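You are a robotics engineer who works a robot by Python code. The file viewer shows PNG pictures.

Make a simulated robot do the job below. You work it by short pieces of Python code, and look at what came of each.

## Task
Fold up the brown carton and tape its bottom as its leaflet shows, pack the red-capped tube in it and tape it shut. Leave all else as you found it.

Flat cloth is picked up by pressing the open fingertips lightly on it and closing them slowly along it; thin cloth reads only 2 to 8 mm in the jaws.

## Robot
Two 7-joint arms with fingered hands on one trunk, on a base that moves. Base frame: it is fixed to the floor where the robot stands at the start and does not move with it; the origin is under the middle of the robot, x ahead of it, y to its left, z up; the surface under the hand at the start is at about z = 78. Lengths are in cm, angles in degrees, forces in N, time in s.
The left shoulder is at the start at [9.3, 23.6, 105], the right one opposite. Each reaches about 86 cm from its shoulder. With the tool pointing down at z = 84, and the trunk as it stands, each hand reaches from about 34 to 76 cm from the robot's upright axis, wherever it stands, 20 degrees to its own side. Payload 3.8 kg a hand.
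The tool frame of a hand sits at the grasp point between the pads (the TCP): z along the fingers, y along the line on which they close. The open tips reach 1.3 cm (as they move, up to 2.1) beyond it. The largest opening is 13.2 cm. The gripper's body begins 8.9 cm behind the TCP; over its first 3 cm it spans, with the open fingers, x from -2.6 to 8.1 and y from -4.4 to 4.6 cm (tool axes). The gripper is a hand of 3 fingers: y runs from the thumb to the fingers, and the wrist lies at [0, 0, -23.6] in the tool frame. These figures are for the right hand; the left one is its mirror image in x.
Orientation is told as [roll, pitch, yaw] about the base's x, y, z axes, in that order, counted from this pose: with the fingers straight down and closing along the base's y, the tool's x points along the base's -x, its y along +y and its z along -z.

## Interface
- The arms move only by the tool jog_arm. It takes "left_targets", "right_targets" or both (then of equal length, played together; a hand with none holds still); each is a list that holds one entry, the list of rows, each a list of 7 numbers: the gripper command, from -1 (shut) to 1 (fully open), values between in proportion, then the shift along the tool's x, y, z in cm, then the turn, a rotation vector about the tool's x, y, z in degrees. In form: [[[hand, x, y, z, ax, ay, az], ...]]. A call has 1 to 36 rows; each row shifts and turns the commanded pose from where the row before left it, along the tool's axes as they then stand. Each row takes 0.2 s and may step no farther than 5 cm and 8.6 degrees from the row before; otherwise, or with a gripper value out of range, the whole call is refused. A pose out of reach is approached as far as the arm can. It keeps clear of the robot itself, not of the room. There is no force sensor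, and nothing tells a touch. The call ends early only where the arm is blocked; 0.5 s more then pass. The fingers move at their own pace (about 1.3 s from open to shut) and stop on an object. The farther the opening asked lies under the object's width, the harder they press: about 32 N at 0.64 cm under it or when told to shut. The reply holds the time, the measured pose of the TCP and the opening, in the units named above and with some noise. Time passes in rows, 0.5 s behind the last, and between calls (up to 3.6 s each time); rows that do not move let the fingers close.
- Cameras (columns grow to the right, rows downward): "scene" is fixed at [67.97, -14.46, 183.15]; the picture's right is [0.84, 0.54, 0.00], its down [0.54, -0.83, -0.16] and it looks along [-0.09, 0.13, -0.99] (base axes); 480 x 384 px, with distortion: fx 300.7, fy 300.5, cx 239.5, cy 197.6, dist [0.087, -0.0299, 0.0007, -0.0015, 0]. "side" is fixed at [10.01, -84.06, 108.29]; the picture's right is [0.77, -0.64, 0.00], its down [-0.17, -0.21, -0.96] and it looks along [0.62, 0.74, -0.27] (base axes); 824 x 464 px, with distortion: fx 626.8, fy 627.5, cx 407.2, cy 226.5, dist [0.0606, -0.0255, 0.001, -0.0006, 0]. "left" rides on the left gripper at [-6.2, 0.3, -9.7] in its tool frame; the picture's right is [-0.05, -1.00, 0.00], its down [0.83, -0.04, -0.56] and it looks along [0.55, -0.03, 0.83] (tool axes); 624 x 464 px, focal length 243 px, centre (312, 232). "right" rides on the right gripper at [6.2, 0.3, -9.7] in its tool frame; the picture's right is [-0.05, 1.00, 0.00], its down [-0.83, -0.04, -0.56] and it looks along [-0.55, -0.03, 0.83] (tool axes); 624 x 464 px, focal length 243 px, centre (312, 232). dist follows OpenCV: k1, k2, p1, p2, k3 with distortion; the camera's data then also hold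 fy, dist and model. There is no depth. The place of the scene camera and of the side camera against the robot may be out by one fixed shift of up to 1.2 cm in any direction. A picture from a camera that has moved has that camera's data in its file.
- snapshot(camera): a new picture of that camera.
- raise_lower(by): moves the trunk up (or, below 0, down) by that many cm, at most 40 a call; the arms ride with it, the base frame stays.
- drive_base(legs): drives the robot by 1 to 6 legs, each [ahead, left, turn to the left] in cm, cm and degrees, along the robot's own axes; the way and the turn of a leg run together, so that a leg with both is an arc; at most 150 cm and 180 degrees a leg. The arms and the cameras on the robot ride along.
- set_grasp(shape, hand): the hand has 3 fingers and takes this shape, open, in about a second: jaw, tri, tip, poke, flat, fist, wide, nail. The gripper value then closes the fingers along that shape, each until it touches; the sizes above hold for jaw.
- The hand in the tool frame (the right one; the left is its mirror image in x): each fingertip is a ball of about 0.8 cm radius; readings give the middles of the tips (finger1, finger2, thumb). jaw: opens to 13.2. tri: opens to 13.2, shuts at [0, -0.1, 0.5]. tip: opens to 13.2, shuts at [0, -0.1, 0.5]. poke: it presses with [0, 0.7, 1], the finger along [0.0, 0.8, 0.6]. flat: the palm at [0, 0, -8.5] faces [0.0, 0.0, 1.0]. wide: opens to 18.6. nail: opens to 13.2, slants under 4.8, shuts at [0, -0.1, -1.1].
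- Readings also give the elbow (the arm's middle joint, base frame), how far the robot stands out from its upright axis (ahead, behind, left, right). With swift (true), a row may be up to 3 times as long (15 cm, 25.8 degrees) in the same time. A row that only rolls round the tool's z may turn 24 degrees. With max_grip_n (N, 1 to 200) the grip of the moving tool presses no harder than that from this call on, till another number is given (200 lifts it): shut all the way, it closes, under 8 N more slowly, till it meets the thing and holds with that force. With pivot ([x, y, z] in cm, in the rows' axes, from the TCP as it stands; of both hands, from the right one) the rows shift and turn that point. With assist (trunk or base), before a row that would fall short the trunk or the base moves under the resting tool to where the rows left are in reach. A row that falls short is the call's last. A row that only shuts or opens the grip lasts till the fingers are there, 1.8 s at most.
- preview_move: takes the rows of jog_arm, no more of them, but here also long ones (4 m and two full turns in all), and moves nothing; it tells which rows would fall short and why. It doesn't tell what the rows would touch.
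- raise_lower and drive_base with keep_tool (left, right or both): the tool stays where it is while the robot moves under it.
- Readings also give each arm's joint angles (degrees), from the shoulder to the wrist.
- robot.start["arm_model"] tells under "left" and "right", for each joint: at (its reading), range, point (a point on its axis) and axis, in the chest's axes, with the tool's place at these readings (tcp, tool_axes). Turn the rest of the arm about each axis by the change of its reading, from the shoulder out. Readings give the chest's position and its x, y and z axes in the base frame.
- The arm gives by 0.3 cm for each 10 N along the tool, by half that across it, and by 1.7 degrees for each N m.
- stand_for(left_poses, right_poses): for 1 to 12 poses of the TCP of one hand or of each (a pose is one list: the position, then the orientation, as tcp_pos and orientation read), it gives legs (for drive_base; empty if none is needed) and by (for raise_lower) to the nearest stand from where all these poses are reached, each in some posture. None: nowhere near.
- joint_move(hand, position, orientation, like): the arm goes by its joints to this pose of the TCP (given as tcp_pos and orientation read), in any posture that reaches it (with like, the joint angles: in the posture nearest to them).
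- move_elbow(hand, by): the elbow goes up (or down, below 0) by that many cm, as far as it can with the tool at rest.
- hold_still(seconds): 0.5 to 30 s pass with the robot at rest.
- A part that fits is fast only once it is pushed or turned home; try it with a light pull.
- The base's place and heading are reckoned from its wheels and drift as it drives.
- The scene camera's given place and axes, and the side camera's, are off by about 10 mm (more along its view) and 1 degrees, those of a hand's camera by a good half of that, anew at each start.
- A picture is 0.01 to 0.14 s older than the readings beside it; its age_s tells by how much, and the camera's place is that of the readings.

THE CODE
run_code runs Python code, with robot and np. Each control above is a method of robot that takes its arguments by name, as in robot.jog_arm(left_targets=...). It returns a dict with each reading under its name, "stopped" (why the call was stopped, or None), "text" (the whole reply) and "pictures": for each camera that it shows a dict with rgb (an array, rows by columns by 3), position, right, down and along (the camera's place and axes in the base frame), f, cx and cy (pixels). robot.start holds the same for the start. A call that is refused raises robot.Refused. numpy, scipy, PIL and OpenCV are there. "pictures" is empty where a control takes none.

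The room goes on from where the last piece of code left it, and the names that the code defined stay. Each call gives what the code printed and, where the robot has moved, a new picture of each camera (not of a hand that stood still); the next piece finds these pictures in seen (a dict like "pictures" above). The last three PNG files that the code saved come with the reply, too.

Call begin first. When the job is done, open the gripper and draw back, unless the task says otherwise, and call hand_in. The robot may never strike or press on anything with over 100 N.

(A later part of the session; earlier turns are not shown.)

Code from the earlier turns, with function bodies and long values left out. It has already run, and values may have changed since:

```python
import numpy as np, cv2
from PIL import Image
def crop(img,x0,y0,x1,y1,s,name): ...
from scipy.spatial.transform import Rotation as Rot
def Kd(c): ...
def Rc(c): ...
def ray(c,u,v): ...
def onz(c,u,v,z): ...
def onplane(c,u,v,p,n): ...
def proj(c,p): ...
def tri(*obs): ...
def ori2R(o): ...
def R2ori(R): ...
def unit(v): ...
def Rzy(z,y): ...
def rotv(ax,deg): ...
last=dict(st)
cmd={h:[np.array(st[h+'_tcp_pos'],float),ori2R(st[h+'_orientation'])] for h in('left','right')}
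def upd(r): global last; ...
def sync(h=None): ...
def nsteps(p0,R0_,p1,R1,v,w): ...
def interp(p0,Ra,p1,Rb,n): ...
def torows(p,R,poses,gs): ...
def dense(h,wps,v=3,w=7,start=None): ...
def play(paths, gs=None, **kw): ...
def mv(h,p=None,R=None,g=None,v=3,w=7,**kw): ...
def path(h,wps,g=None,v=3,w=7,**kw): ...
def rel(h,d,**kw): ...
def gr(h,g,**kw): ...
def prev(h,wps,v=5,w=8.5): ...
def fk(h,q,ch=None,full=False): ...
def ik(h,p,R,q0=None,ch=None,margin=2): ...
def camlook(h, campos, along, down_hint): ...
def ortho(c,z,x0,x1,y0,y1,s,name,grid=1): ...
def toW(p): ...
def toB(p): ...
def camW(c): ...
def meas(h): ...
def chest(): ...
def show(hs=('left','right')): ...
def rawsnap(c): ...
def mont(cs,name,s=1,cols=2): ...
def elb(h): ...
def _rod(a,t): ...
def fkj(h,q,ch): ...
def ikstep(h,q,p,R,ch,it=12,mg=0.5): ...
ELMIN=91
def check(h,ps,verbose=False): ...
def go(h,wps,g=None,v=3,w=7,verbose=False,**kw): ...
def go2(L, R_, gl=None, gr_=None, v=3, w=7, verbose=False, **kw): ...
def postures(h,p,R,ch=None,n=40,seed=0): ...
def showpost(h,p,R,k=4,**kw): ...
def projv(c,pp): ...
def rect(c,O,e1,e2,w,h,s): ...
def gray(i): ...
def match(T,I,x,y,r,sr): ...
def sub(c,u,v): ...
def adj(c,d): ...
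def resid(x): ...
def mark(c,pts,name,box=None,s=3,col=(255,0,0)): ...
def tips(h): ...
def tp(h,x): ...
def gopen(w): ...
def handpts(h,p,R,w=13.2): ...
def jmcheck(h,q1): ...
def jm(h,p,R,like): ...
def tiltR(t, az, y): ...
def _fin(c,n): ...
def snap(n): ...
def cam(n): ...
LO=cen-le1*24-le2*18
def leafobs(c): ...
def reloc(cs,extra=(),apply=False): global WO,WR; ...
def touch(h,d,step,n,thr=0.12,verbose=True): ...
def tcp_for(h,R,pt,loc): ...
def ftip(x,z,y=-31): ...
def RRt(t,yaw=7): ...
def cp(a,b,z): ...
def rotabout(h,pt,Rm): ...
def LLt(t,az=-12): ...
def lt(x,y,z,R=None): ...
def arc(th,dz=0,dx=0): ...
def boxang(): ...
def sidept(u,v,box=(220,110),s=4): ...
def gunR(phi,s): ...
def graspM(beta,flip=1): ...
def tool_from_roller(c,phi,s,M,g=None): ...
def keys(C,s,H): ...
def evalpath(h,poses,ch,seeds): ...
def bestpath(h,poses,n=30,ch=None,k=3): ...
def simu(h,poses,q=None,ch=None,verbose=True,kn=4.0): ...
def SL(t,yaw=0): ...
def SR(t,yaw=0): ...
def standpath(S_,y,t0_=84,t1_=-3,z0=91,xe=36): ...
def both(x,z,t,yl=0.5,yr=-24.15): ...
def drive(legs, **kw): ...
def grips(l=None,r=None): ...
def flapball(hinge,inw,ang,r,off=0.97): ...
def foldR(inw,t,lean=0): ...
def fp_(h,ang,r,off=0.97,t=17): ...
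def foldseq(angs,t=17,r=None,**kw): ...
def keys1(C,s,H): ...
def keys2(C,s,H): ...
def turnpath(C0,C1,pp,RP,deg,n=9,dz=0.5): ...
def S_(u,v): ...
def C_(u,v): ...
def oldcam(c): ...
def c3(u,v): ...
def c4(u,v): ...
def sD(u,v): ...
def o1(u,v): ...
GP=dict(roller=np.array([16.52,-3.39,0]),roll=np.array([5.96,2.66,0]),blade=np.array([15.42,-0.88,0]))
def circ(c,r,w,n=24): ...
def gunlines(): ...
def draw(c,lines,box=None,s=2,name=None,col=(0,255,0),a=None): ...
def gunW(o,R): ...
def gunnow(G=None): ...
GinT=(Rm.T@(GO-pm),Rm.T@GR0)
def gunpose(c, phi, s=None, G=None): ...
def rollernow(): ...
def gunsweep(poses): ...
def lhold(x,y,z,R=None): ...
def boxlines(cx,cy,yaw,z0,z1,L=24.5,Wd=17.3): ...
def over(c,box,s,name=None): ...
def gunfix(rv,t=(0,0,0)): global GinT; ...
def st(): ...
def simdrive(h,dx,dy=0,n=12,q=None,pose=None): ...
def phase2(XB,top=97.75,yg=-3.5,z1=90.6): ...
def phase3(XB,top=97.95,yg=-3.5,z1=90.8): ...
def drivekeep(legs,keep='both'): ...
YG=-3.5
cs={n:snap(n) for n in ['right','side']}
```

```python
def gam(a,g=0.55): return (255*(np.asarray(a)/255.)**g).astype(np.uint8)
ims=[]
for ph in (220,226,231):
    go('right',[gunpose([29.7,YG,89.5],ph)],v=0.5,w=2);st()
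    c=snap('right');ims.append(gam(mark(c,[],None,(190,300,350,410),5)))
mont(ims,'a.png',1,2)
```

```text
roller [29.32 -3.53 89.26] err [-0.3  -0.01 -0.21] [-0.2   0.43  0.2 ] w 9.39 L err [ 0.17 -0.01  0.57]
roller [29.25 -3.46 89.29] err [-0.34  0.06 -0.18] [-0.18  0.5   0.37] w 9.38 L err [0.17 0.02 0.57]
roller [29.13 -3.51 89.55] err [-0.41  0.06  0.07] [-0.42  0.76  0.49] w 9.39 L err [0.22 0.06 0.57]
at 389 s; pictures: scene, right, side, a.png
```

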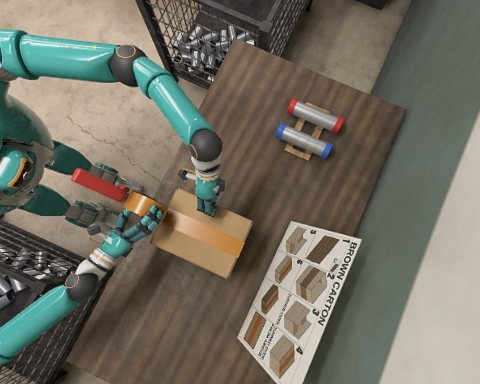

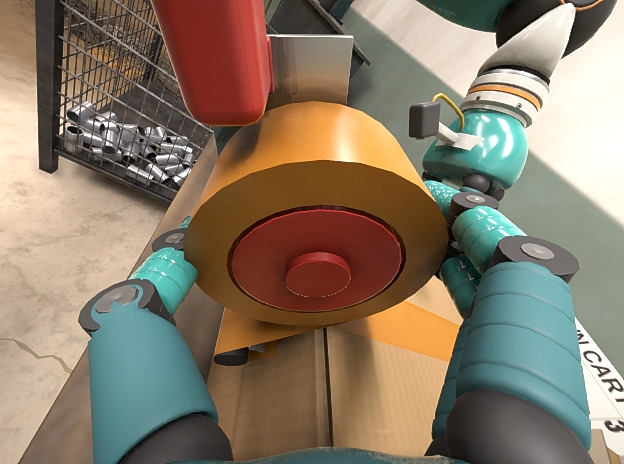

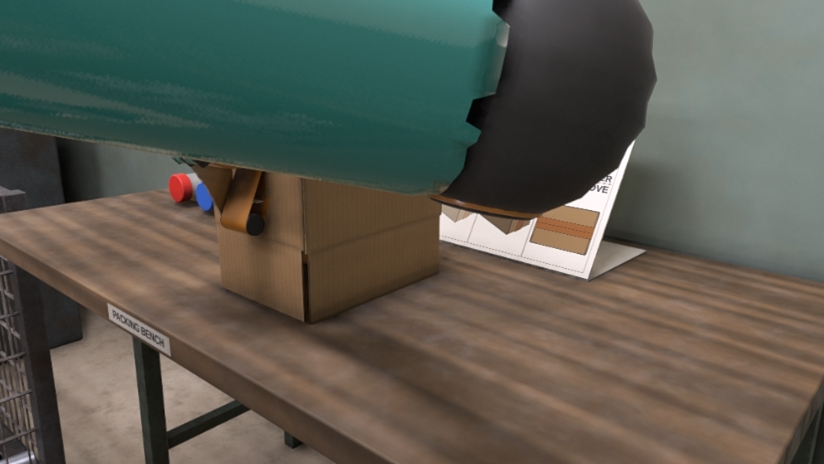

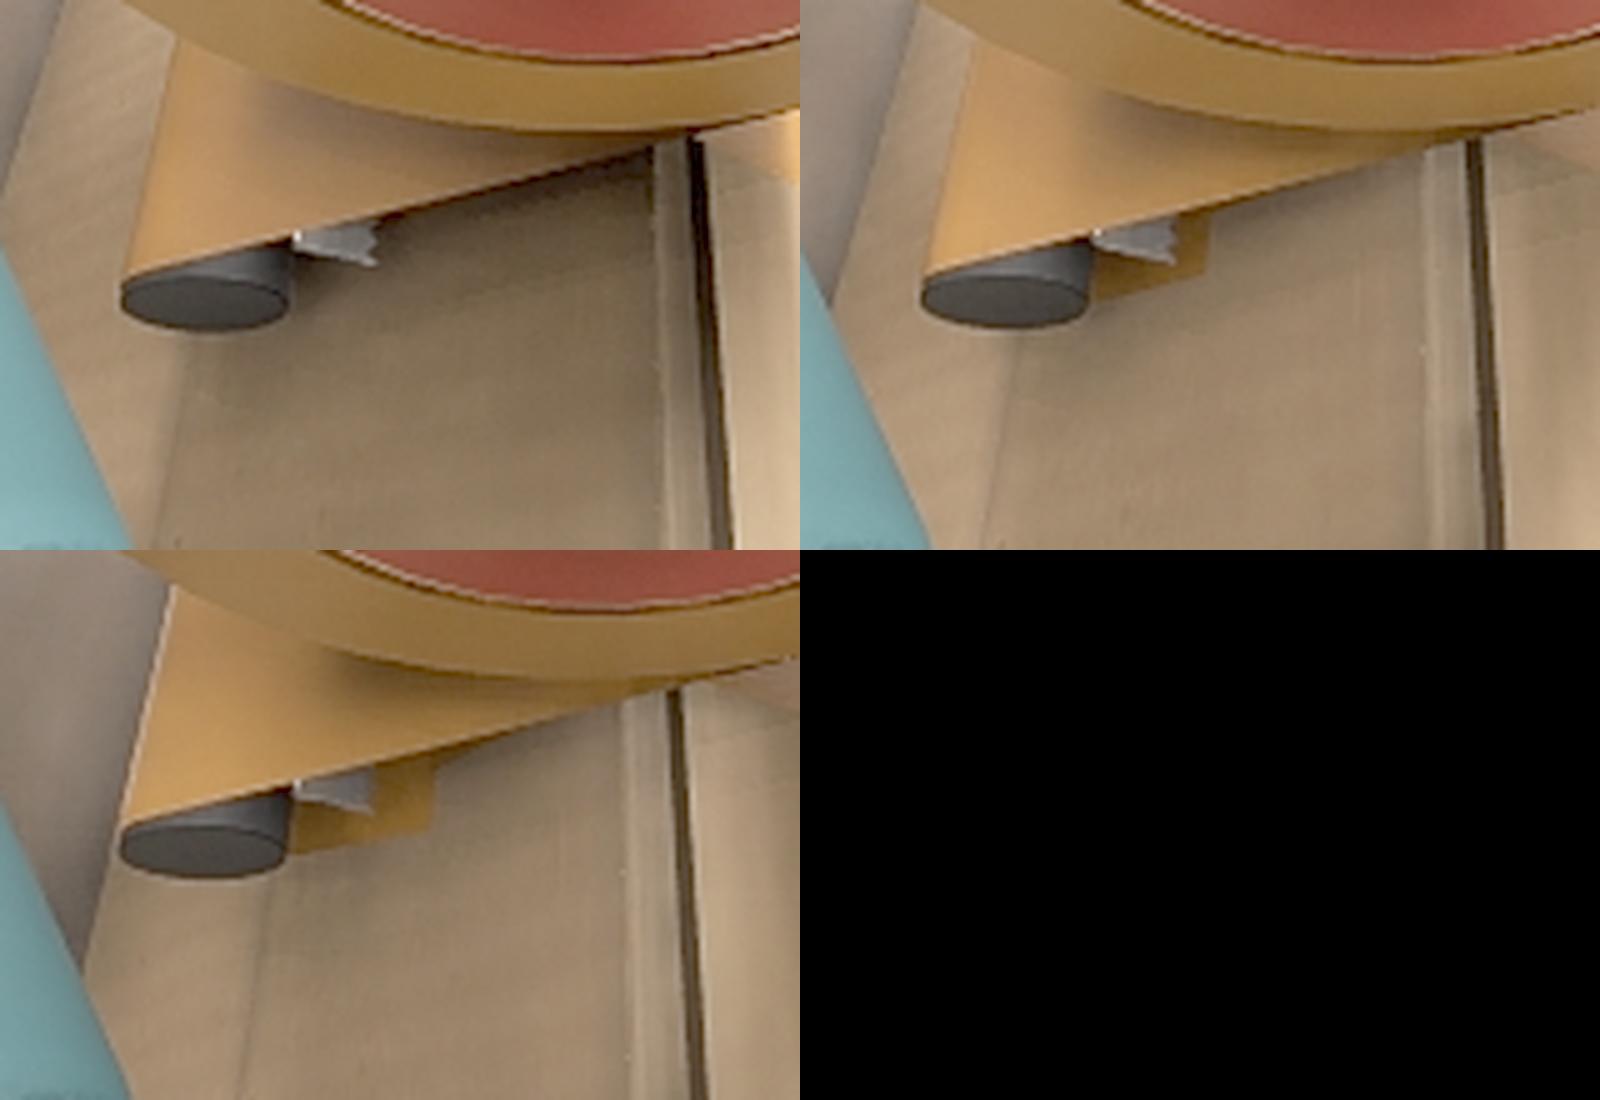

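```python
cs={n:snap(n) for n in ['scene','left','right','side']}
Image.fromarray(gam(mark(cs['side'],[],None,(180,140,320,270),7),.7)).save('a.png')
over(cs['scene'],(40,140,260,300),5,'c.png')
# where the tape's edges should lie on the near wall
pts=[[30.9,-5.9,z] for z in (96.5,95,93,91,89.3)]+[[30.9,-7,z] for z in (96.5,93,89.3)]
Image.fromarray(gam(mark(cs['right'],pts,None,(190,300,350,410),7),.7)).save('b.png')
```

```text
at 389 s; pictures: a.png, c.png, b.png
```

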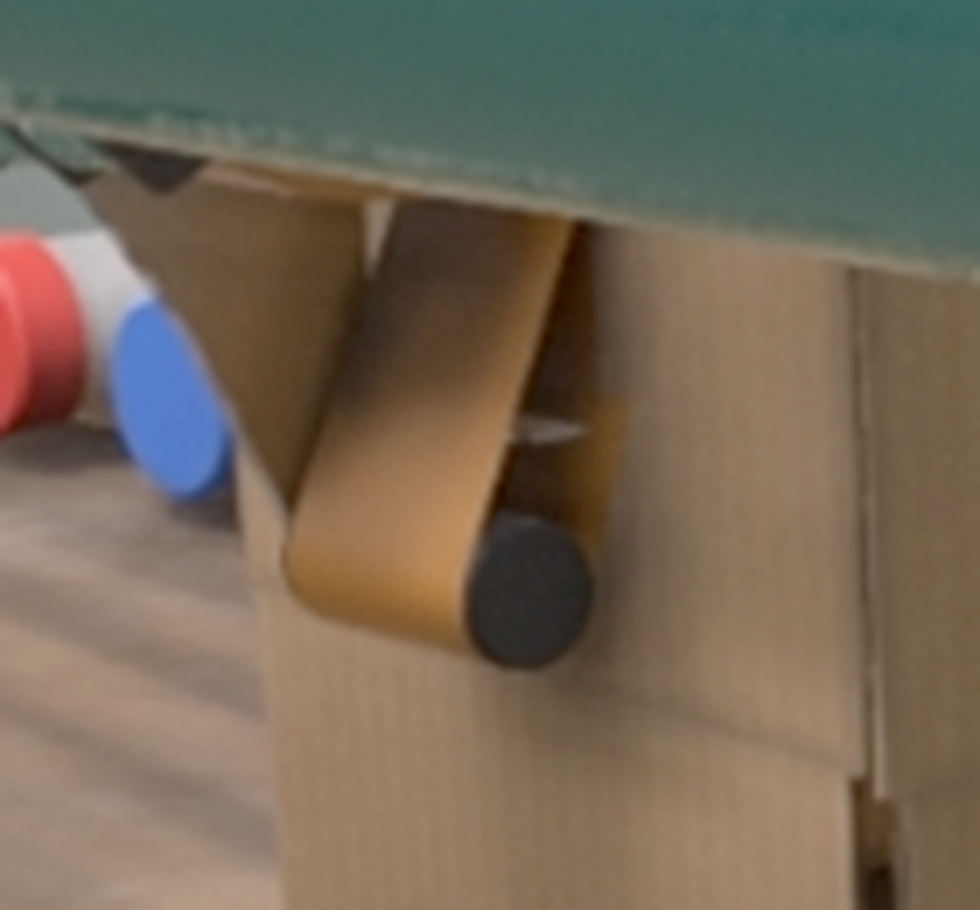

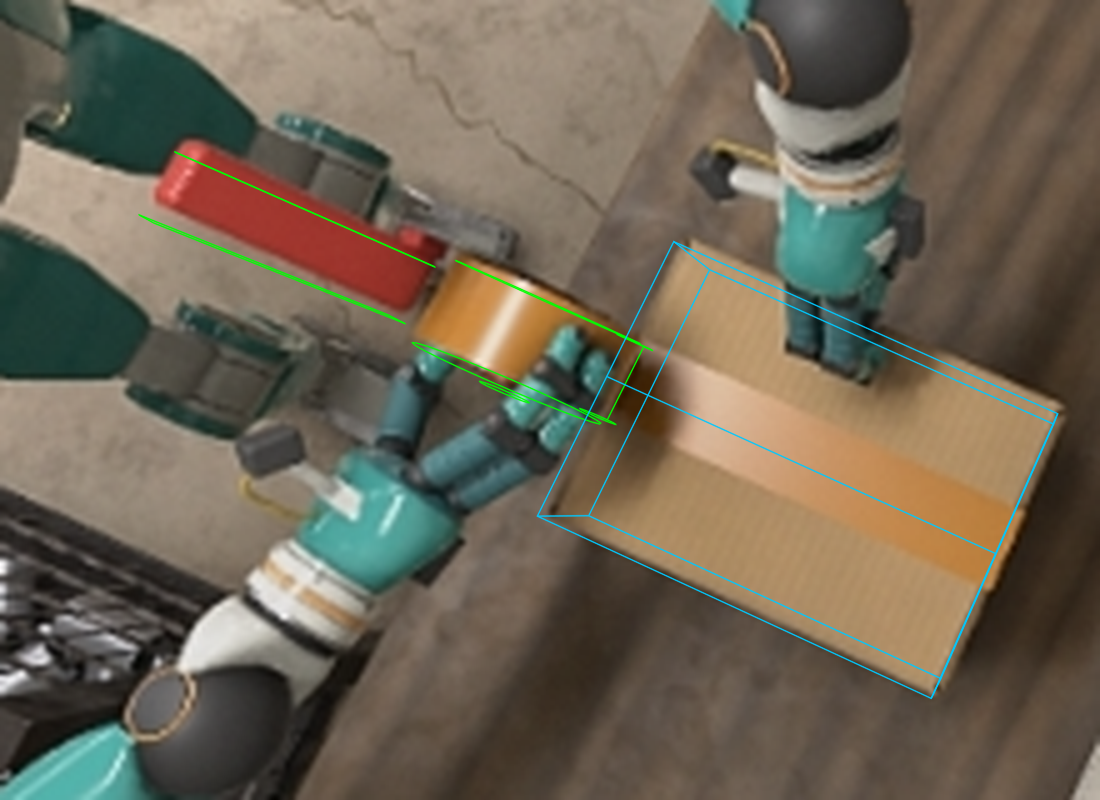

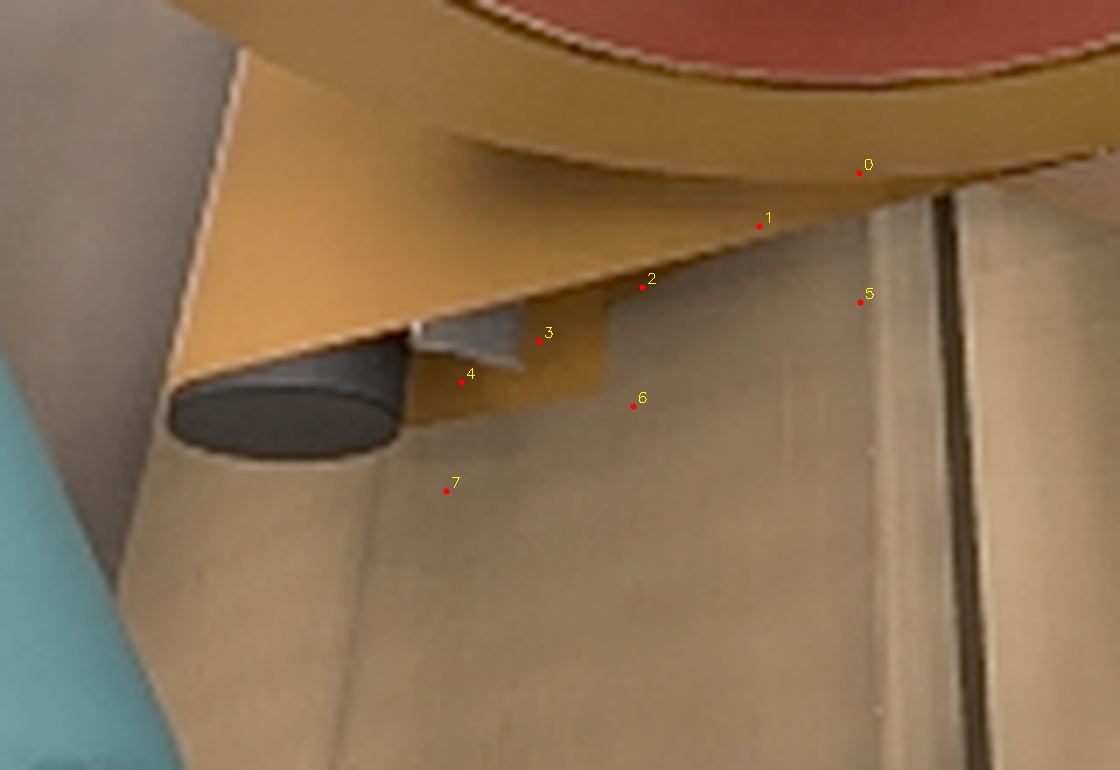

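```python
go('right',[gunpose([28.0,YG,89.6],231)],v=0.3,w=2);st()
cs={n:snap(n) for n in ['right','side']}
Image.fromarray(gam(mark(cs['side'],[],None,(180,140,320,270),7),.7)).save('a.png')
Image.fromarray(gam(mark(cs['right'],[],None,(190,300,350,410),7),.7)).save('b.png')
```

```text
roller [28.07 -3.55 89.56] err [ 0.07  0.02 -0.04] [-0.33 -0.01  0.12] w 9.44 L err [ 0.2  -0.07  0.63]
at 391 s; pictures: scene, right, side, a.png, b.png
```

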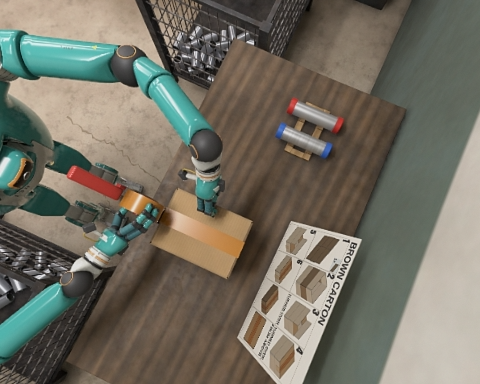

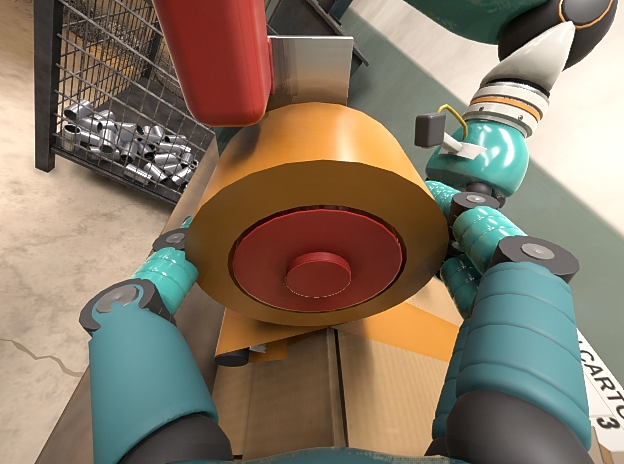

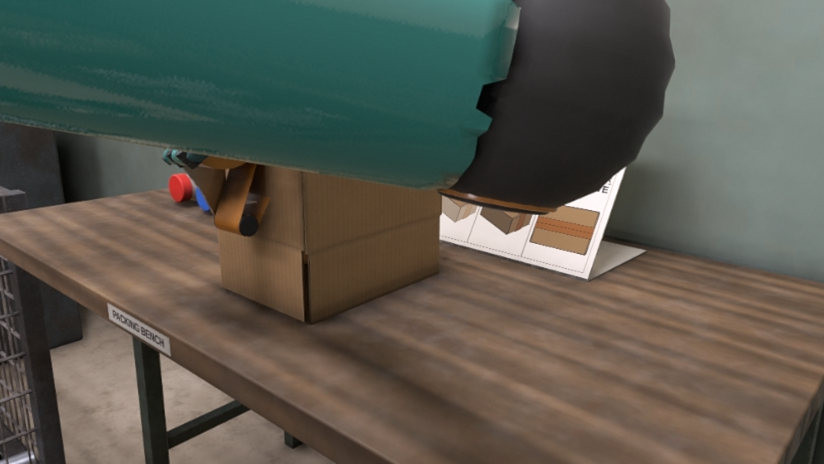

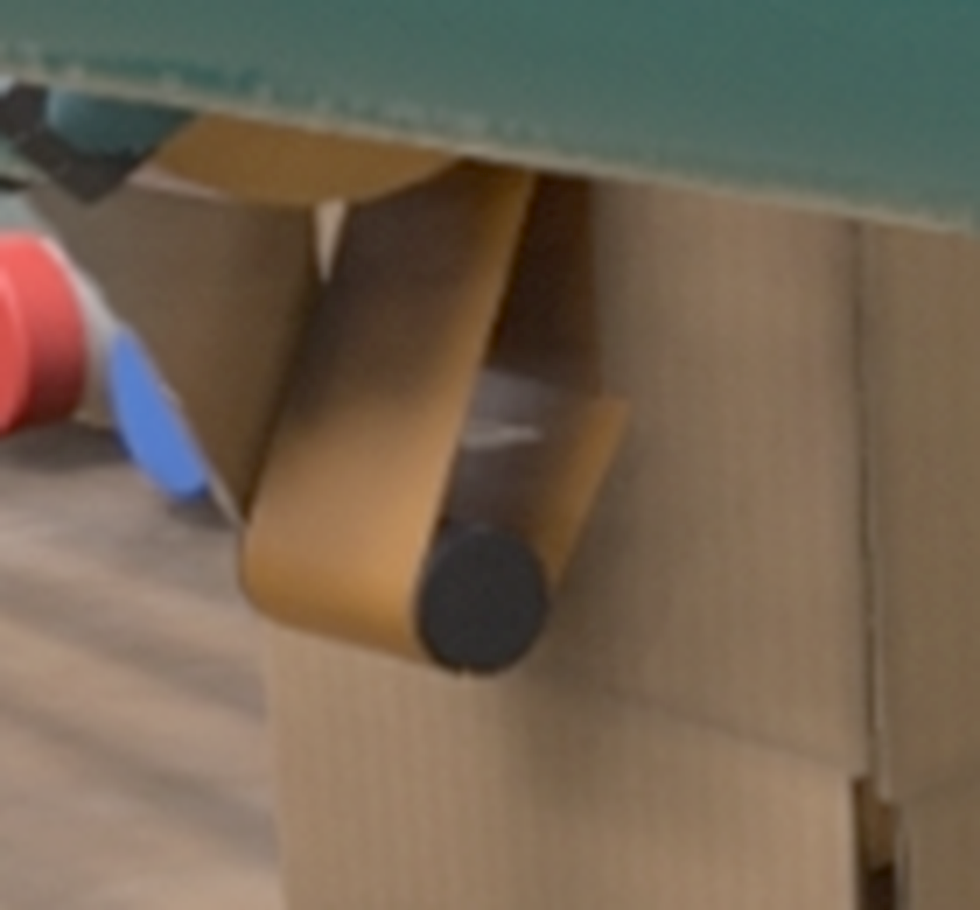

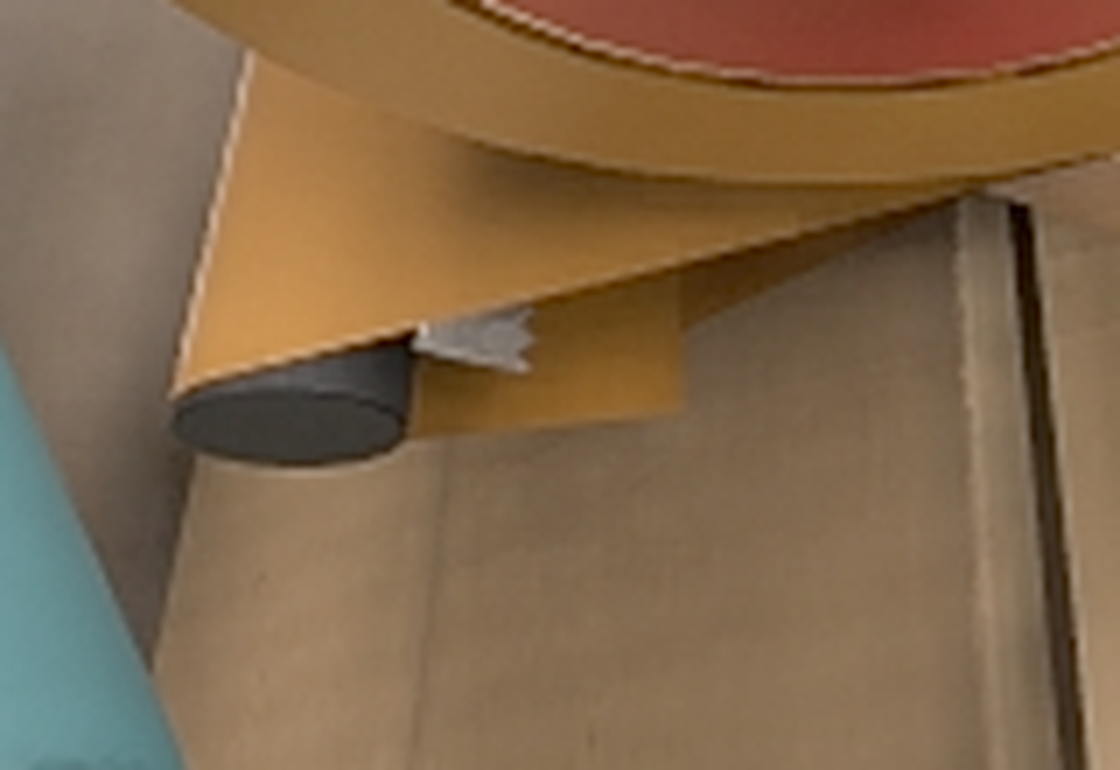

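```python
S=lambda x,y:(cs['side'],180+x/7-.5,140+y/7-.5)
Rr=lambda x,y:(cs['right'],190+x/7-.5,300+y/7-.5)
print('anchor corner',tri(S(630,400),Rr(682,412)))
print('blade tip',tri(S(542,433),Rr(529,371)))
print('roller end',tri(S(482,600),Rr(290,424)))
print('tape edge at anchor',tri(S(600,395),Rr(685,328)))
o,Rg_=gunnow();print('model roller end',o+Rg_@(GP['roller']+[0,0,2.5]),'blade',o+Rg_@(GP['blade']+[0,0,2.4]),'roll',o+Rg_@GP['roll'])
for x,y in [(960,195),(975,500),(1005,205)]: print(onplane(cs['right'],190+x/7,300+y/7,np.array([31.0,0,0]),np.array([1.,0,0])) if True else 0)
```

```text
anchor corner (array([30.58, -7.08, 92.61]), [0.19, 0.19])
blade tip (array([29.  , -6.89, 92.29]), [0.18, 0.18])
roller end (array([27.67, -7.01, 89.82]), [0.21, 0.21])
tape edge at anchor (array([30.6 , -6.25, 92.55]), [0.2, 0.2])
model roller end [28.07 -6.05 89.58] blade [29.33 -5.93 92.01] roll [ 26.12  -3.48 101.58]
[31.   -6.24 96.71]
[31.   -8.72 96.68]
[31.   -6.51 97.29]
at 391 s; pictures: none, as the robot has not moved
```

```python
cl=snap('left')
p_,R_=gunpose([37.73,-3.42,98.22],250.5);o_=p_+R_@GinT[0];Rg0=R_@GinT[1]
for w in (-2.9,):
  for x,y in [(338,150),(325,100),(300,180),(275,205),(215,270),(180,310),(125,372),(60,440),(0,495),(0,88),(150,95),(130,420),(0,600)]:
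    P=onplane(cl,x/1.5,y/1.5,o_+Rg0@[0,0,w],Rg0[:,2]);print((x,y),(Rg0.T@(P-o_)).round(2))
show()
```

```text
(338, 150) [17.01 -3.03 -2.9 ]
(325, 100) [16.47 -4.11 -2.9 ]
(300, 180) [15.74 -2.17 -2.9 ]
(275, 205) [14.98 -1.54 -2.9 ]
(215, 270) [13.36 -0.08 -2.9 ]
(180, 310) [12.52  0.72 -2.9 ]
(125, 372) [11.33  1.84 -2.9 ]
(60, 440) [10.12  2.88 -2.9 ]
(0, 495) [ 9.19  3.55 -2.9 ]
(0, 88) [10.76 -3.07 -2.9 ]
(150, 95) [12.55 -3.37 -2.9 ]
(130, 420) [11.22  3.08 -2.9 ]
(0, 600) [ 8.59  6.06 -2.9 ]
left [43.11  3.39 98.21] ori [  29.     9.2 -174.9] w 0.0 err [ 0.2  -0.07  0.63] 0.5 J [95, 47, -52, 59, 97, -78, -58] elb [ 12.  26. 113.]
right [ 26.1   -3.74 101.53] ori [ 75.5  46.1 -19.5] w 9.44 err [ 0.07  0.02 -0.04] 0.3 J [79, 58, -63, 108, 140, -16, -16] elb [  9. -53. 108.]
t 390.9 stopped None base [-9.79, -30.95, 8.3] chest [-21.94 -10.14 113.71]
at 391 s; pictures: none, as the robot has not moved
```

```python
def sdir(psi): return rotv([0,0,1],psi)@np.array([-1.,0,0])
def gp3(c,phi,psi): return gunpose(c,phi,sdir(psi))
def gunpts():
    P=[]
    a=np.linspace(0,2*np.pi,24,endpoint=False)
    for c,r,ws in((GP['roller'],1.25,(2.7,-2.9)),(GP['roll'],5.4,(2.5,-2.5))):
        for w in np.linspace(*ws,4): P+=[[c[0]+r*np.cos(t),c[1]+r*np.sin(t),w] for t in a]
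    for w in np.linspace(-2.5,2.5,4):
        P+=[[15.46-0.465*s,-3.95+0.885*s,w] for s in np.linspace(0,10.3,25)];P.append([15.5,-0.8,w])
    for s in np.linspace(0,1,25):
        for A_,B_ in(((17,-3),(6,6.2)),((16.5,-4.1),(0,-1.5)),((6,6.2),(-1,4))): P.append([A_[0]+(B_[0]-A_[0])*s,A_[1]+(B_[1]-A_[1])*s,-3.1])
    return np.array(P)
GPT=gunpts()
def boxclear(P,lo,hi):
    d=np.maximum(np.maximum(lo-P,P-hi),0);o=np.linalg.norm(d,axis=1);ins=np.minimum(P-lo,hi-P).min(1)
    return np.where(o>0,o,-ins).min()
def spaninfo(pose,A):
    p,R=pose;o=p+R@GinT[0];Rg_=R@GinT[1];a=Rg_.T@(A-o)-GP['roller'];r=np.hypot(a[0],a[1])
    ang=np.degrees(np.arctan2(a[1],a[0])+np.arcsin(min(1,1.2/r)))%360;L=np.sqrt(max(r*r-1.44,0)+a[2]**2)
    return ang,L,a[2],boxclear(o+GPT@Rg_.T,LO,HI)
A=np.array([30.95,-3.2,92.3]);LO=np.array([30.95,-12,78]);HI=np.array([55.5,5.3,96.8])
print(np.round(spaninfo(cmd['right'],A),2))
plan=[([27.7,-3.4,89.2],222,0),([27.2,-3.0,88.8],218,-20),([27.0,-2.7,88.5],218,-45),([27.1,-2.3,88.2],220,-70),([27.4,-2.0,88.0],222,-90),([27.4,-2.0,88.0],240,-90),([27.4,-2.0,88.0],260,-90)]
W_=[gp3(*x) for x in plan]
for x,w in zip(plan,W_): print(x,np.round(spaninfo(w,A),2))
ps=dense('right',W_,1,4);o=simu('right',ps);gunsweep(ps);print(o['Q'][::6].round(0))
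```

```text
[110.93   3.83  -0.3    1.06]
([27.7, -3.4, 89.2], 222, 0) [101.14   4.33  -0.2    2.  ]
([27.2, -3.0, 88.8], 218, -20) [96.1   4.99 -1.09  1.59]
([27.0, -2.7, 88.5], 218, -45) [102.45   5.37  -2.44   1.02]
([27.1, -2.3, 88.2], 220, -70) [117.19   5.57  -3.31   0.7 ]
([27.4, -2.0, 88.0], 222, -90) [132.     5.58  -3.55   0.45]
([27.4, -2.0, 88.0], 240, -90) [150.     5.58  -3.55   0.45]
([27.4, -2.0, 88.0], 260, -90) [170.     5.58  -3.55   0.45]
sim right maxerr 0.49 min elbow z 86 min wrist z 102 end elbow [ -1. -28.  86.] qend [ 51.   0. -47. 117. 135.  95. -56.] margins [64. 17. 45. 13.  0.  9. 93.]
gun box [  6.3 -11.4  86.6] [ 30.6  18.4 117.7]
[[  77.   59.  -63.  110.  138.  -14.  -18.]
 [  96.   60.  -93.  125.  142.   25.  -23.]
 [ 103.   46. -100.  131.  162.   66.  -35.]
 [  65.   20.  -63.  124.  156.   84.  -79.]
 [  66.    3.  -61.  108.  142.  100.  -79.]
 [  65.   -5.  -56.   99.  134.  105.  -72.]
 [  55.   -1.  -49.  112.  134.   98.  -61.]]
at 391 s; pictures: none, as the robot has not moved
```

```python
from scipy.optimize import minimize
def gp4(c,phi,psi,lean):
    # lean: about the horizontal travel direction
    s=sdir(psi);Rg_=rotv(s,lean)@gunR(phi,s);R=Rg_@GinT[1].T
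    return np.array(c,float)-R@(GinT[0]+GinT[1]@GP['roller']),R
for psi in (-30,-45,-60,-75,-90):
    best=None
    for ph0 in (240,260):
        def f(x):
            ang,L,lat,cl_=spaninfo(gp4(x[:3],x[3]*10,psi,x[4]*10),A)
            return -ang/10+20*max(0,0.3-cl_)+5*max(0,L-6.3)+3*max(0,abs(x[1]+2.5)-1.5)+3*max(0,abs(lat)/np.sqrt(max(L*L-lat*lat,.1))-0.8)+2*max(0,x[3]-27)
        s=minimize(f,[27,-2.5,88,ph0/10,0],method='Nelder-Mead',options=dict(maxiter=1500,xatol=1e-2,fatol=1e-3))
        if best is None or s.fun<best.fun: best=s
    x=best.x;print(psi,x[:3].round(1),(x[3:]*10).round(0),np.round(spaninfo(gp4(x[:3],x[3]*10,psi,x[4]*10),A),2))
```

```text
-30 [28.1 -3.7 87.1] [223.  -0.] [122.97   5.82  -1.89   0.3 ]
-45 [27.5 -4.  87.1] [226.   0.] [128.71   6.16  -3.     0.3 ]
-60 [26.1 -2.6 88.2] [244.   0.] [132.03   6.3   -3.93   0.3 ]
-75 [27.  -4.  87.3] [241.   0.] [162.12   6.3   -4.03   0.3 ]
-90 [25.9 -4.  88.5] [270.  -0.] [210.14   6.2   -5.01   1.91]
at 391 s; pictures: none, as the robot has not moved
```

```python
plan=[([27.7,-3.4,89.2],222,0),([27.2,-3.3,88.8],218,-20),([27.0,-3.2,88.5],220,-45),([27.0,-3.2,88.2],224,-65),([27.0,-3.2,88.0],228,-80),([27.0,-3.2,88.0],240,-80),([27.0,-3.2,88.0],252,-80)]
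W_=[gp3(*x) for x in plan]
for x,w in zip(plan,W_): print(x,np.round(spaninfo(w,A),2))
ps=dense('right',W_,1,4);o=simu('right',ps);AG=gunsweep(ps);print(o['Q'][::4].round(0));print(o['el'][::4].round(0))
RL3=rotv([1,0,0],-20)@SL(25)
pl=np.array([48,3.3,98.2]);simu('left',dense('left',[(pl,RL3)]))
cam_=pl+RL3@[-8.1,0,-12];print('left cam',cam_,'dist to gun sweep',np.linalg.norm(AG-cam_,axis=1).min())
cam0=cmd['left'][0]+cmd['left'][1]@[-8.1,0,-12];print('left cam now',cam0,np.linalg.norm(AG-cam0,axis=1).min())
```

```text
([27.7, -3.4, 89.2], 222, 0) [101.14   4.33  -0.2    2.  ]
([27.2, -3.3, 88.8], 218, -20) [97.14  4.99 -1.38  1.59]
([27.0, -3.2, 88.5], 220, -45) [108.42   5.35  -2.79   1.02]
([27.0, -3.2, 88.2], 224, -65) [127.57   5.57  -3.58   0.79]
([27.0, -3.2, 88.0], 228, -80) [144.93   5.71  -3.89   0.79]
([27.0, -3.2, 88.0], 240, -80) [156.93   5.71  -3.89   0.53]
([27.0, -3.2, 88.0], 252, -80) [168.93   5.71  -3.89   0.19]
sim right maxerr 0.63 min elbow z 87 min wrist z 102 end elbow [  0. -31.  87.] qend [ 52.   6. -47. 122. 144.  91. -64.] margins [62. 26. 42. 12.  0. 15. 92.]
gun box [  6.3 -11.3  86.7] [ 30.7  15.1 117.3]
[[  77.   59.  -63.  110.  138.  -14.  -18.]
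 [  86.   62.  -79.  120.  134.    8.  -18.]
 [ 100.   57.  -98.  129.  149.   40.  -29.]
 [ 103.   47. -100.  132.  161.   64.  -34.]
 [  63.   27.  -60.  129.  163.   74.  -80.]
 [  62.   16.  -60.  123.  153.   88.  -79.]
 [  62.    6.  -58.  113.  142.   98.  -77.]
 [  57.    5.  -52.  117.  141.   96.  -71.]]
[[  8. -53. 107.]
 [  9. -53. 111.]
 [ 11. -49. 115.]
 [ 14. -44. 115.]
 [  7. -41.  93.]
 [  6. -35.  91.]
 [  4. -29.  90.]
 [  2. -29.  88.]]
sim left maxerr 0.00 min elbow z 113 min wrist z 118 end elbow [ 12.  25. 114.] qend [ 97.  46. -58.  62.  83. -68. -50.] margins [ 73.  69.  89.  59.  72.  40. 117.]
left cam [ 35.59   5.85 105.2 ] dist to gun sweep 7.859044910530685
left cam now [ 32.76   8.31 106.7 ] 7.3373407807466124
at 391 s; pictures: none, as the robot has not moved
```

```python
r=upd(robot.move_elbow(hand='right',by=-10));show(['right'])
ps=dense('right',W_,1,4);o=simu('right',ps);print(o['Q'][::4].round(0))
ims=[]
for w in W_[:3]:
    go('right',[w],v=0.6,w=3);st()
    c=snap('right');ims.append(gam(mark(c,[],None,(170,280,370,430),4),.7))
mont(ims,'a.png',1,2)
cs={n:snap(n) for n in ['side']}
Image.fromarray(gam(mark(cs['side'],[],None,(160,120,340,290),5),.7)).save('b.png')
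```

```text
right [ 26.15  -3.73 101.57] ori [ 75.3  46.1 -19.6] w 9.44 err [0.11 0.03 0.  ] 0.5 J [61, 45, -36, 108, 101, -36, 10] elb [  6. -50.  97.]
t 392.2 stopped None base [-9.79, -30.95, 8.3] chest [-21.85 -10.2  113.47]
sim right maxerr 0.01 min elbow z 82 min wrist z 103 end elbow [ -9. -24.  84.] qend [ 36. -12. -37. 121. -46. -74.  95.] margins [102.   6. 104.  14.  65.  40.  77.]
[[ 59.  45. -36. 110.  99. -34.   9.]
 [ 57.  47. -40. 119.  71. -26.  29.]
 [ 46.  31. -33. 128.  32. -42.  49.]
 [ 41.  16. -34. 130.   7. -55.  55.]
 [ 37.   2. -38. 128. -17. -63.  59.]
 [ 36.  -8. -41. 122. -37. -67.  67.]
 [ 38. -15. -43. 113. -55. -73.  79.]
 [ 38. -15. -40. 116. -53. -75.  89.]]
roller [27.75 -3.56 89.14] err [ 0.04 -0.08 -0.06] [-0.33 -0.06 -0.17] w 9.44 L err [ 0.19 -0.07  0.63]
sim right maxerr 0.01 min elbow z 88 min wrist z 103 end elbow [ -0. -46.  88.] qend [ 46.  31. -33. 128.  32. -42.  48.] margins [112.  54. 107.  16.  77.  73. 124.]
NOT MOVED
roller [27.75 -3.56 89.14] err [ 0.04 -0.08 -0.06] [-0.33 -0.06 -0.17] w 9.44 L err [ 0.19 -0.07  0.63]
sim right maxerr 0.01 min elbow z 83 min wrist z 103 end elbow [ -6. -33.  83.] qend [ 39.   6. -38. 129. -12. -62.  60.] margins [105.  29. 107.  14.  77.  53. 112.]
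NOT MOVED
roller [27.75 -3.56 89.14] err [ 0.04 -0.08 -0.06] [-0.33 -0.06 -0.17] w 9.44 L err [ 0.19 -0.07  0.63]
at 393 s; pictures: scene, right, side, a.png, b.png
```

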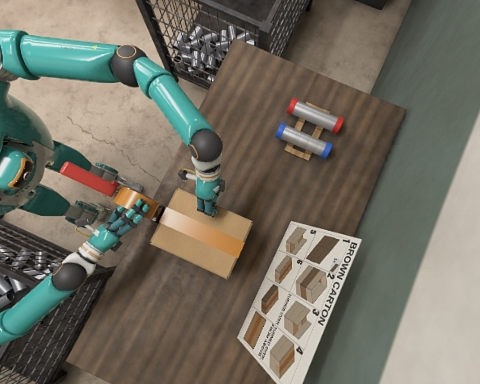

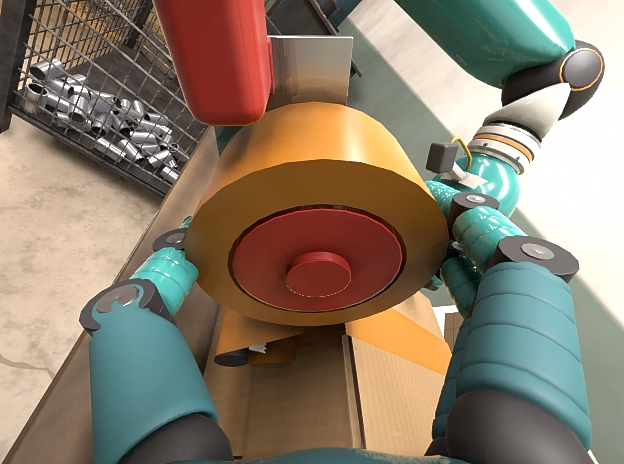

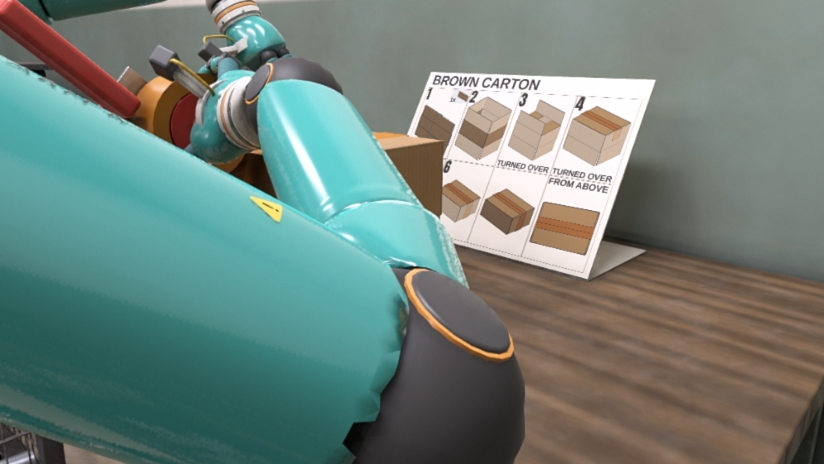

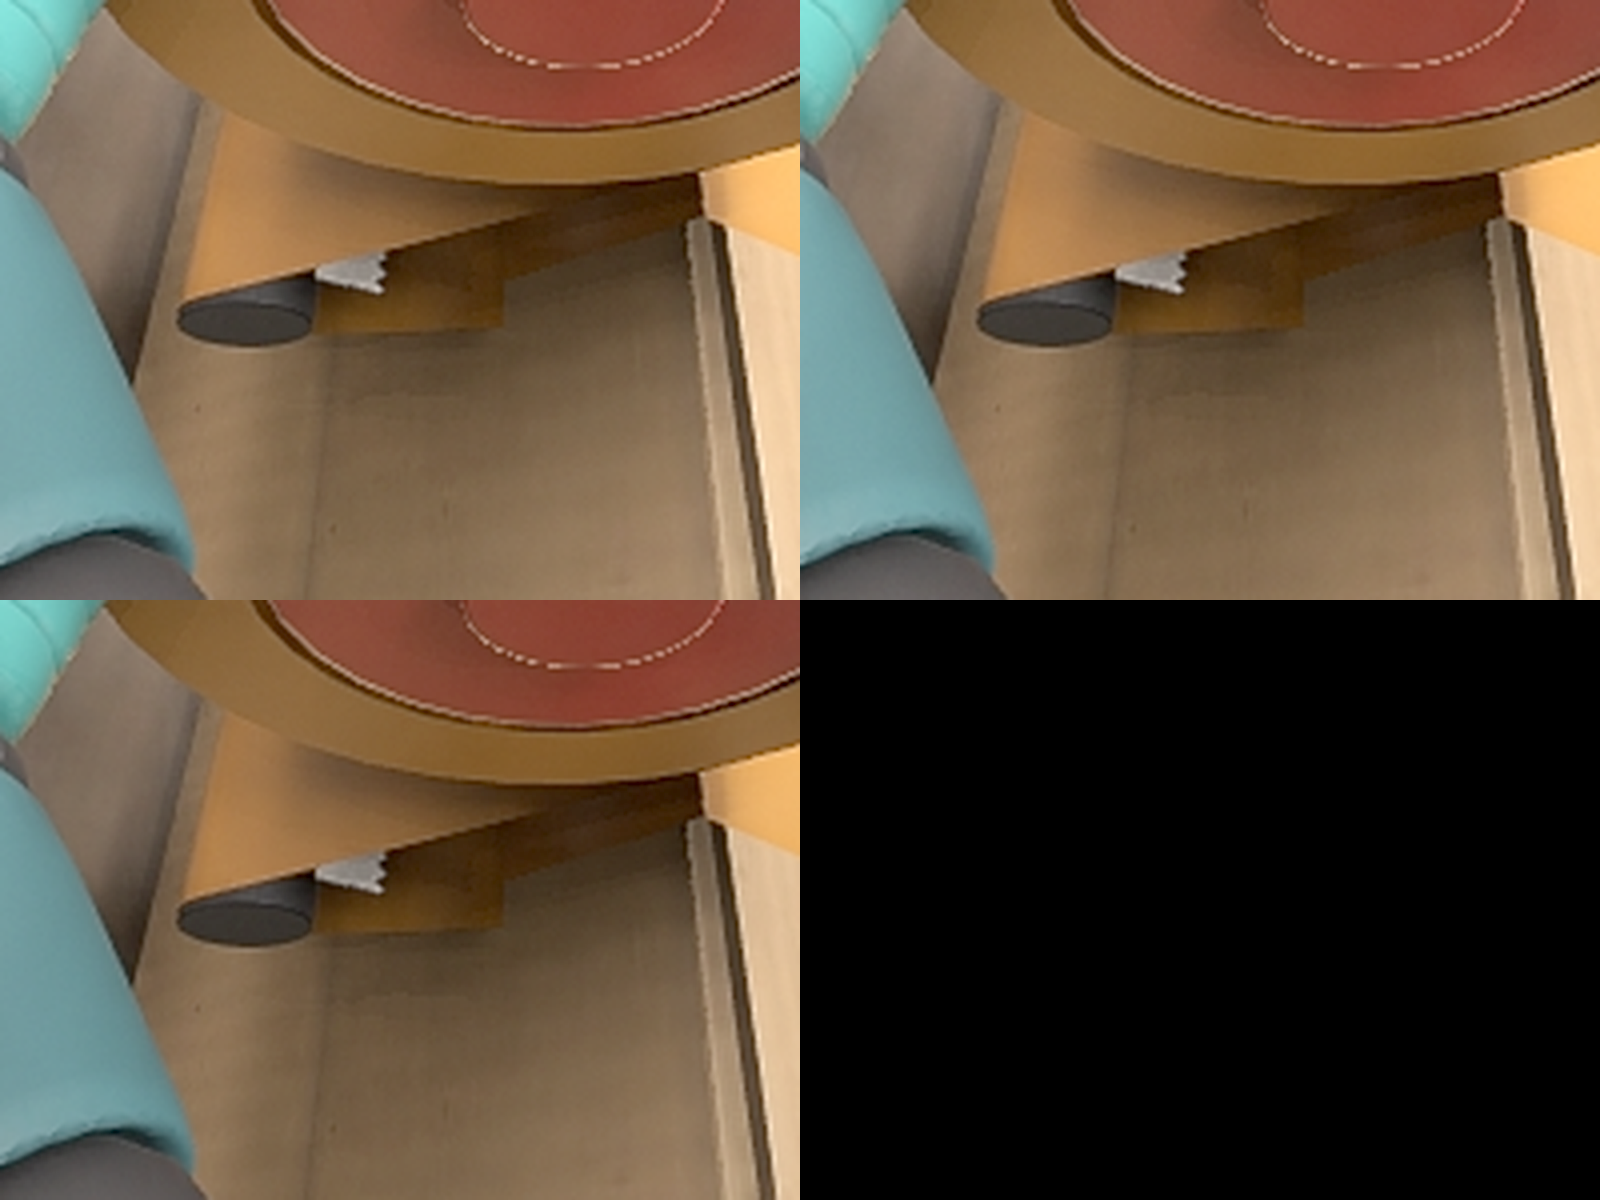

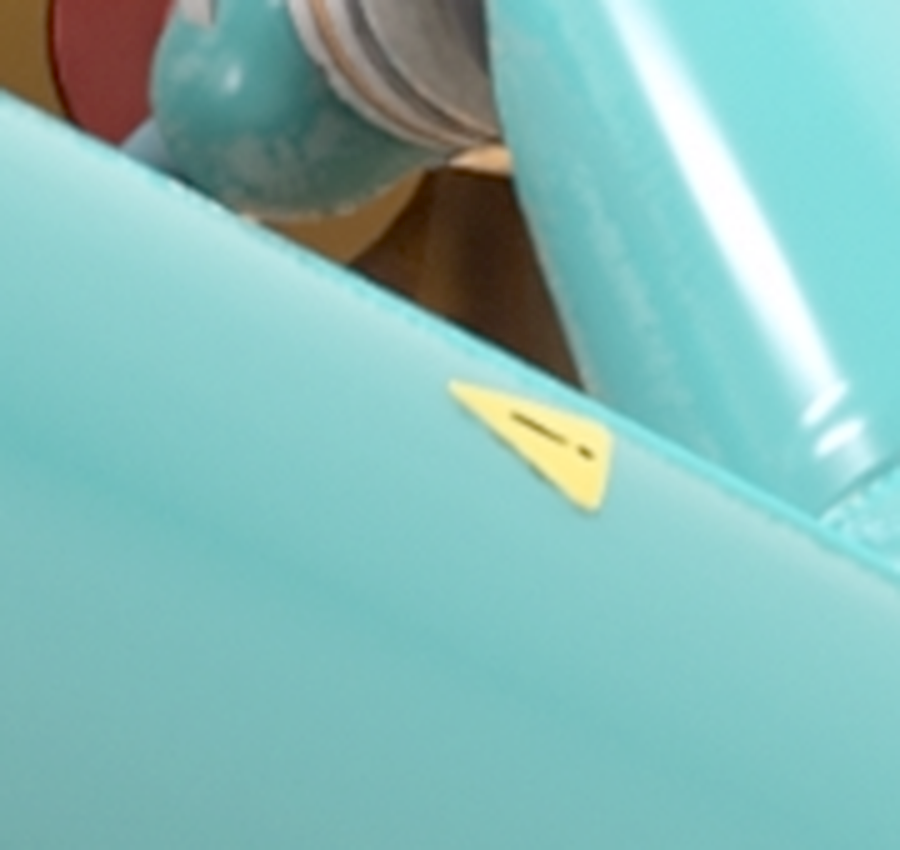

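```python
A_=np.mean([snap('right')['rgb'].astype(float) for _ in range(6)],0)
c=dict(snap('right'));sub=A_[320:385,235:355]
lo,hi=np.percentile(sub.reshape(-1,3),1,axis=0),np.percentile(sub.reshape(-1,3),80,axis=0)
en=np.clip((sub-lo)/(hi-lo),0,1)**0.8*255
a=np.array(Image.fromarray(en.astype(np.uint8)).resize((1200,650),Image.BICUBIC))
rb=(sub[...,2]+2)/(sub[...,0]+2);rb=np.clip(rb/0.6,0,1)*255
b=np.array(Image.fromarray(rb.astype(np.uint8)).resize((1200,650),Image.BICUBIC))
Image.fromarray(np.vstack([a,np.dstack([b]*3)])).save('a.png')
print(ELMIN)
```

```text
91
at 393 s; pictures: a.png
```

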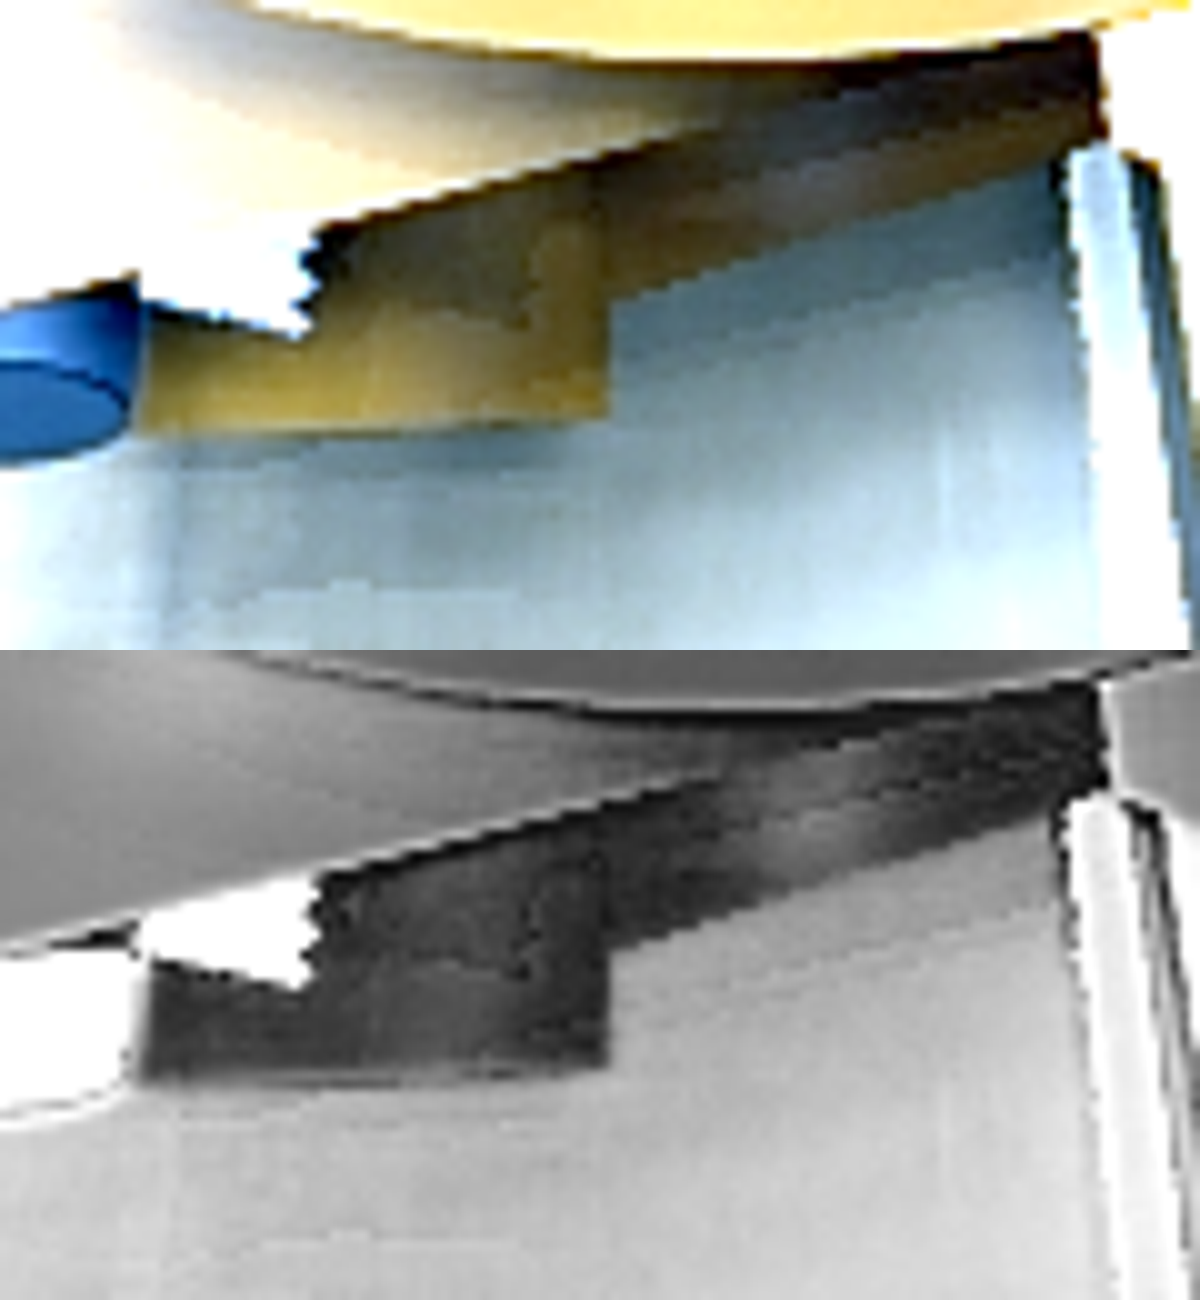

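```python
def nullmove(h,dz,q=None):
    ch=chest();ch=(ch[0],Rot.from_matrix(ch[1]).as_matrix());q=np.array(last[h+'_joint angles'] if q is None else q,float);p,R=cmd[h]
    q,e,ps=ikstep(h,q,p,R,ch);z0=ps[3][2]
    for k in range(300):
        if (ps[3][2]-z0)*np.sign(dz)>=abs(dz): break
        nv=np.linalg.svd(fkj(h,q,ch)[2])[2][-1];c=[ikstep(h,q+s*nv,p,R,ch) for s in(1,-1)]
        q,e,ps=max(c,key=lambda x:x[2][3][2]*np.sign(dz))
    return q
ps=dense('right',W_[1:],1,4)
for dz in (0,3,5,7,9):
    q=nullmove('right',dz) if dz else None
    o=simu('right',ps,q=q);cg=np.array([boxclear(e[None],np.array([-80,-110,0]),np.array([-4,-45,80])) for e in o['el']])
    print(dz,'cage clear',cg.min().round(1),'max joint step',np.abs(np.diff(o['Q'],axis=0)).max().round(1))
sc=snap('scene');print([onz(sc,u,v,80).round(0) for u,v in [(112,268),(0,245),(75,335)]])
```

```text
sim right maxerr 0.01 min elbow z 83 min wrist z 103 end elbow [ -9. -24.  84.] qend [ 36. -12. -36. 121. -46. -74.  95.] margins [101.   6. 104.  14.  79.  40.  77.]
0 cage clear 6.9 max joint step 14.1
sim right maxerr 0.01 min elbow z 83 min wrist z 103 end elbow [ -9. -24.  84.] qend [ 37. -10. -37. 121. -45. -76.  97.] margins [103.   8.  98.  14.  76.  37.  75.]
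3 cage clear 7.2 max joint step 20.9
sim right maxerr 0.01 min elbow z 83 min wrist z 103 end elbow [ -8. -25.  84.] qend [ 38. -10. -38. 121. -45. -76.  98.] margins [99.  9. 88. 14. 72. 37. 74.]
5 cage clear 7.4 max joint step 26.6
sim right maxerr 0.73 min elbow z 86 min wrist z 102 end elbow [  0. -31.  86.] qend [ 52.   5. -47. 122. 143.  91. -66.] margins [59. 25. 38. 12.  0. 16. 91.]
7 cage clear 16.1 max joint step 32.1
sim right maxerr 0.73 min elbow z 86 min wrist z 102 end elbow [  0. -31.  86.] qend [ 52.   5. -47. 122. 143.  91. -66.] margins [59. 25. 40. 12.  0. 16. 91.]
9 cage clear 16.1 max joint step 32.1
[array([ 19., -26.,  80.]), array([-17., -35.,  80.]), array([ 19., -49.,  80.])]
at 393 s; pictures: none, as the robot has not moved
```

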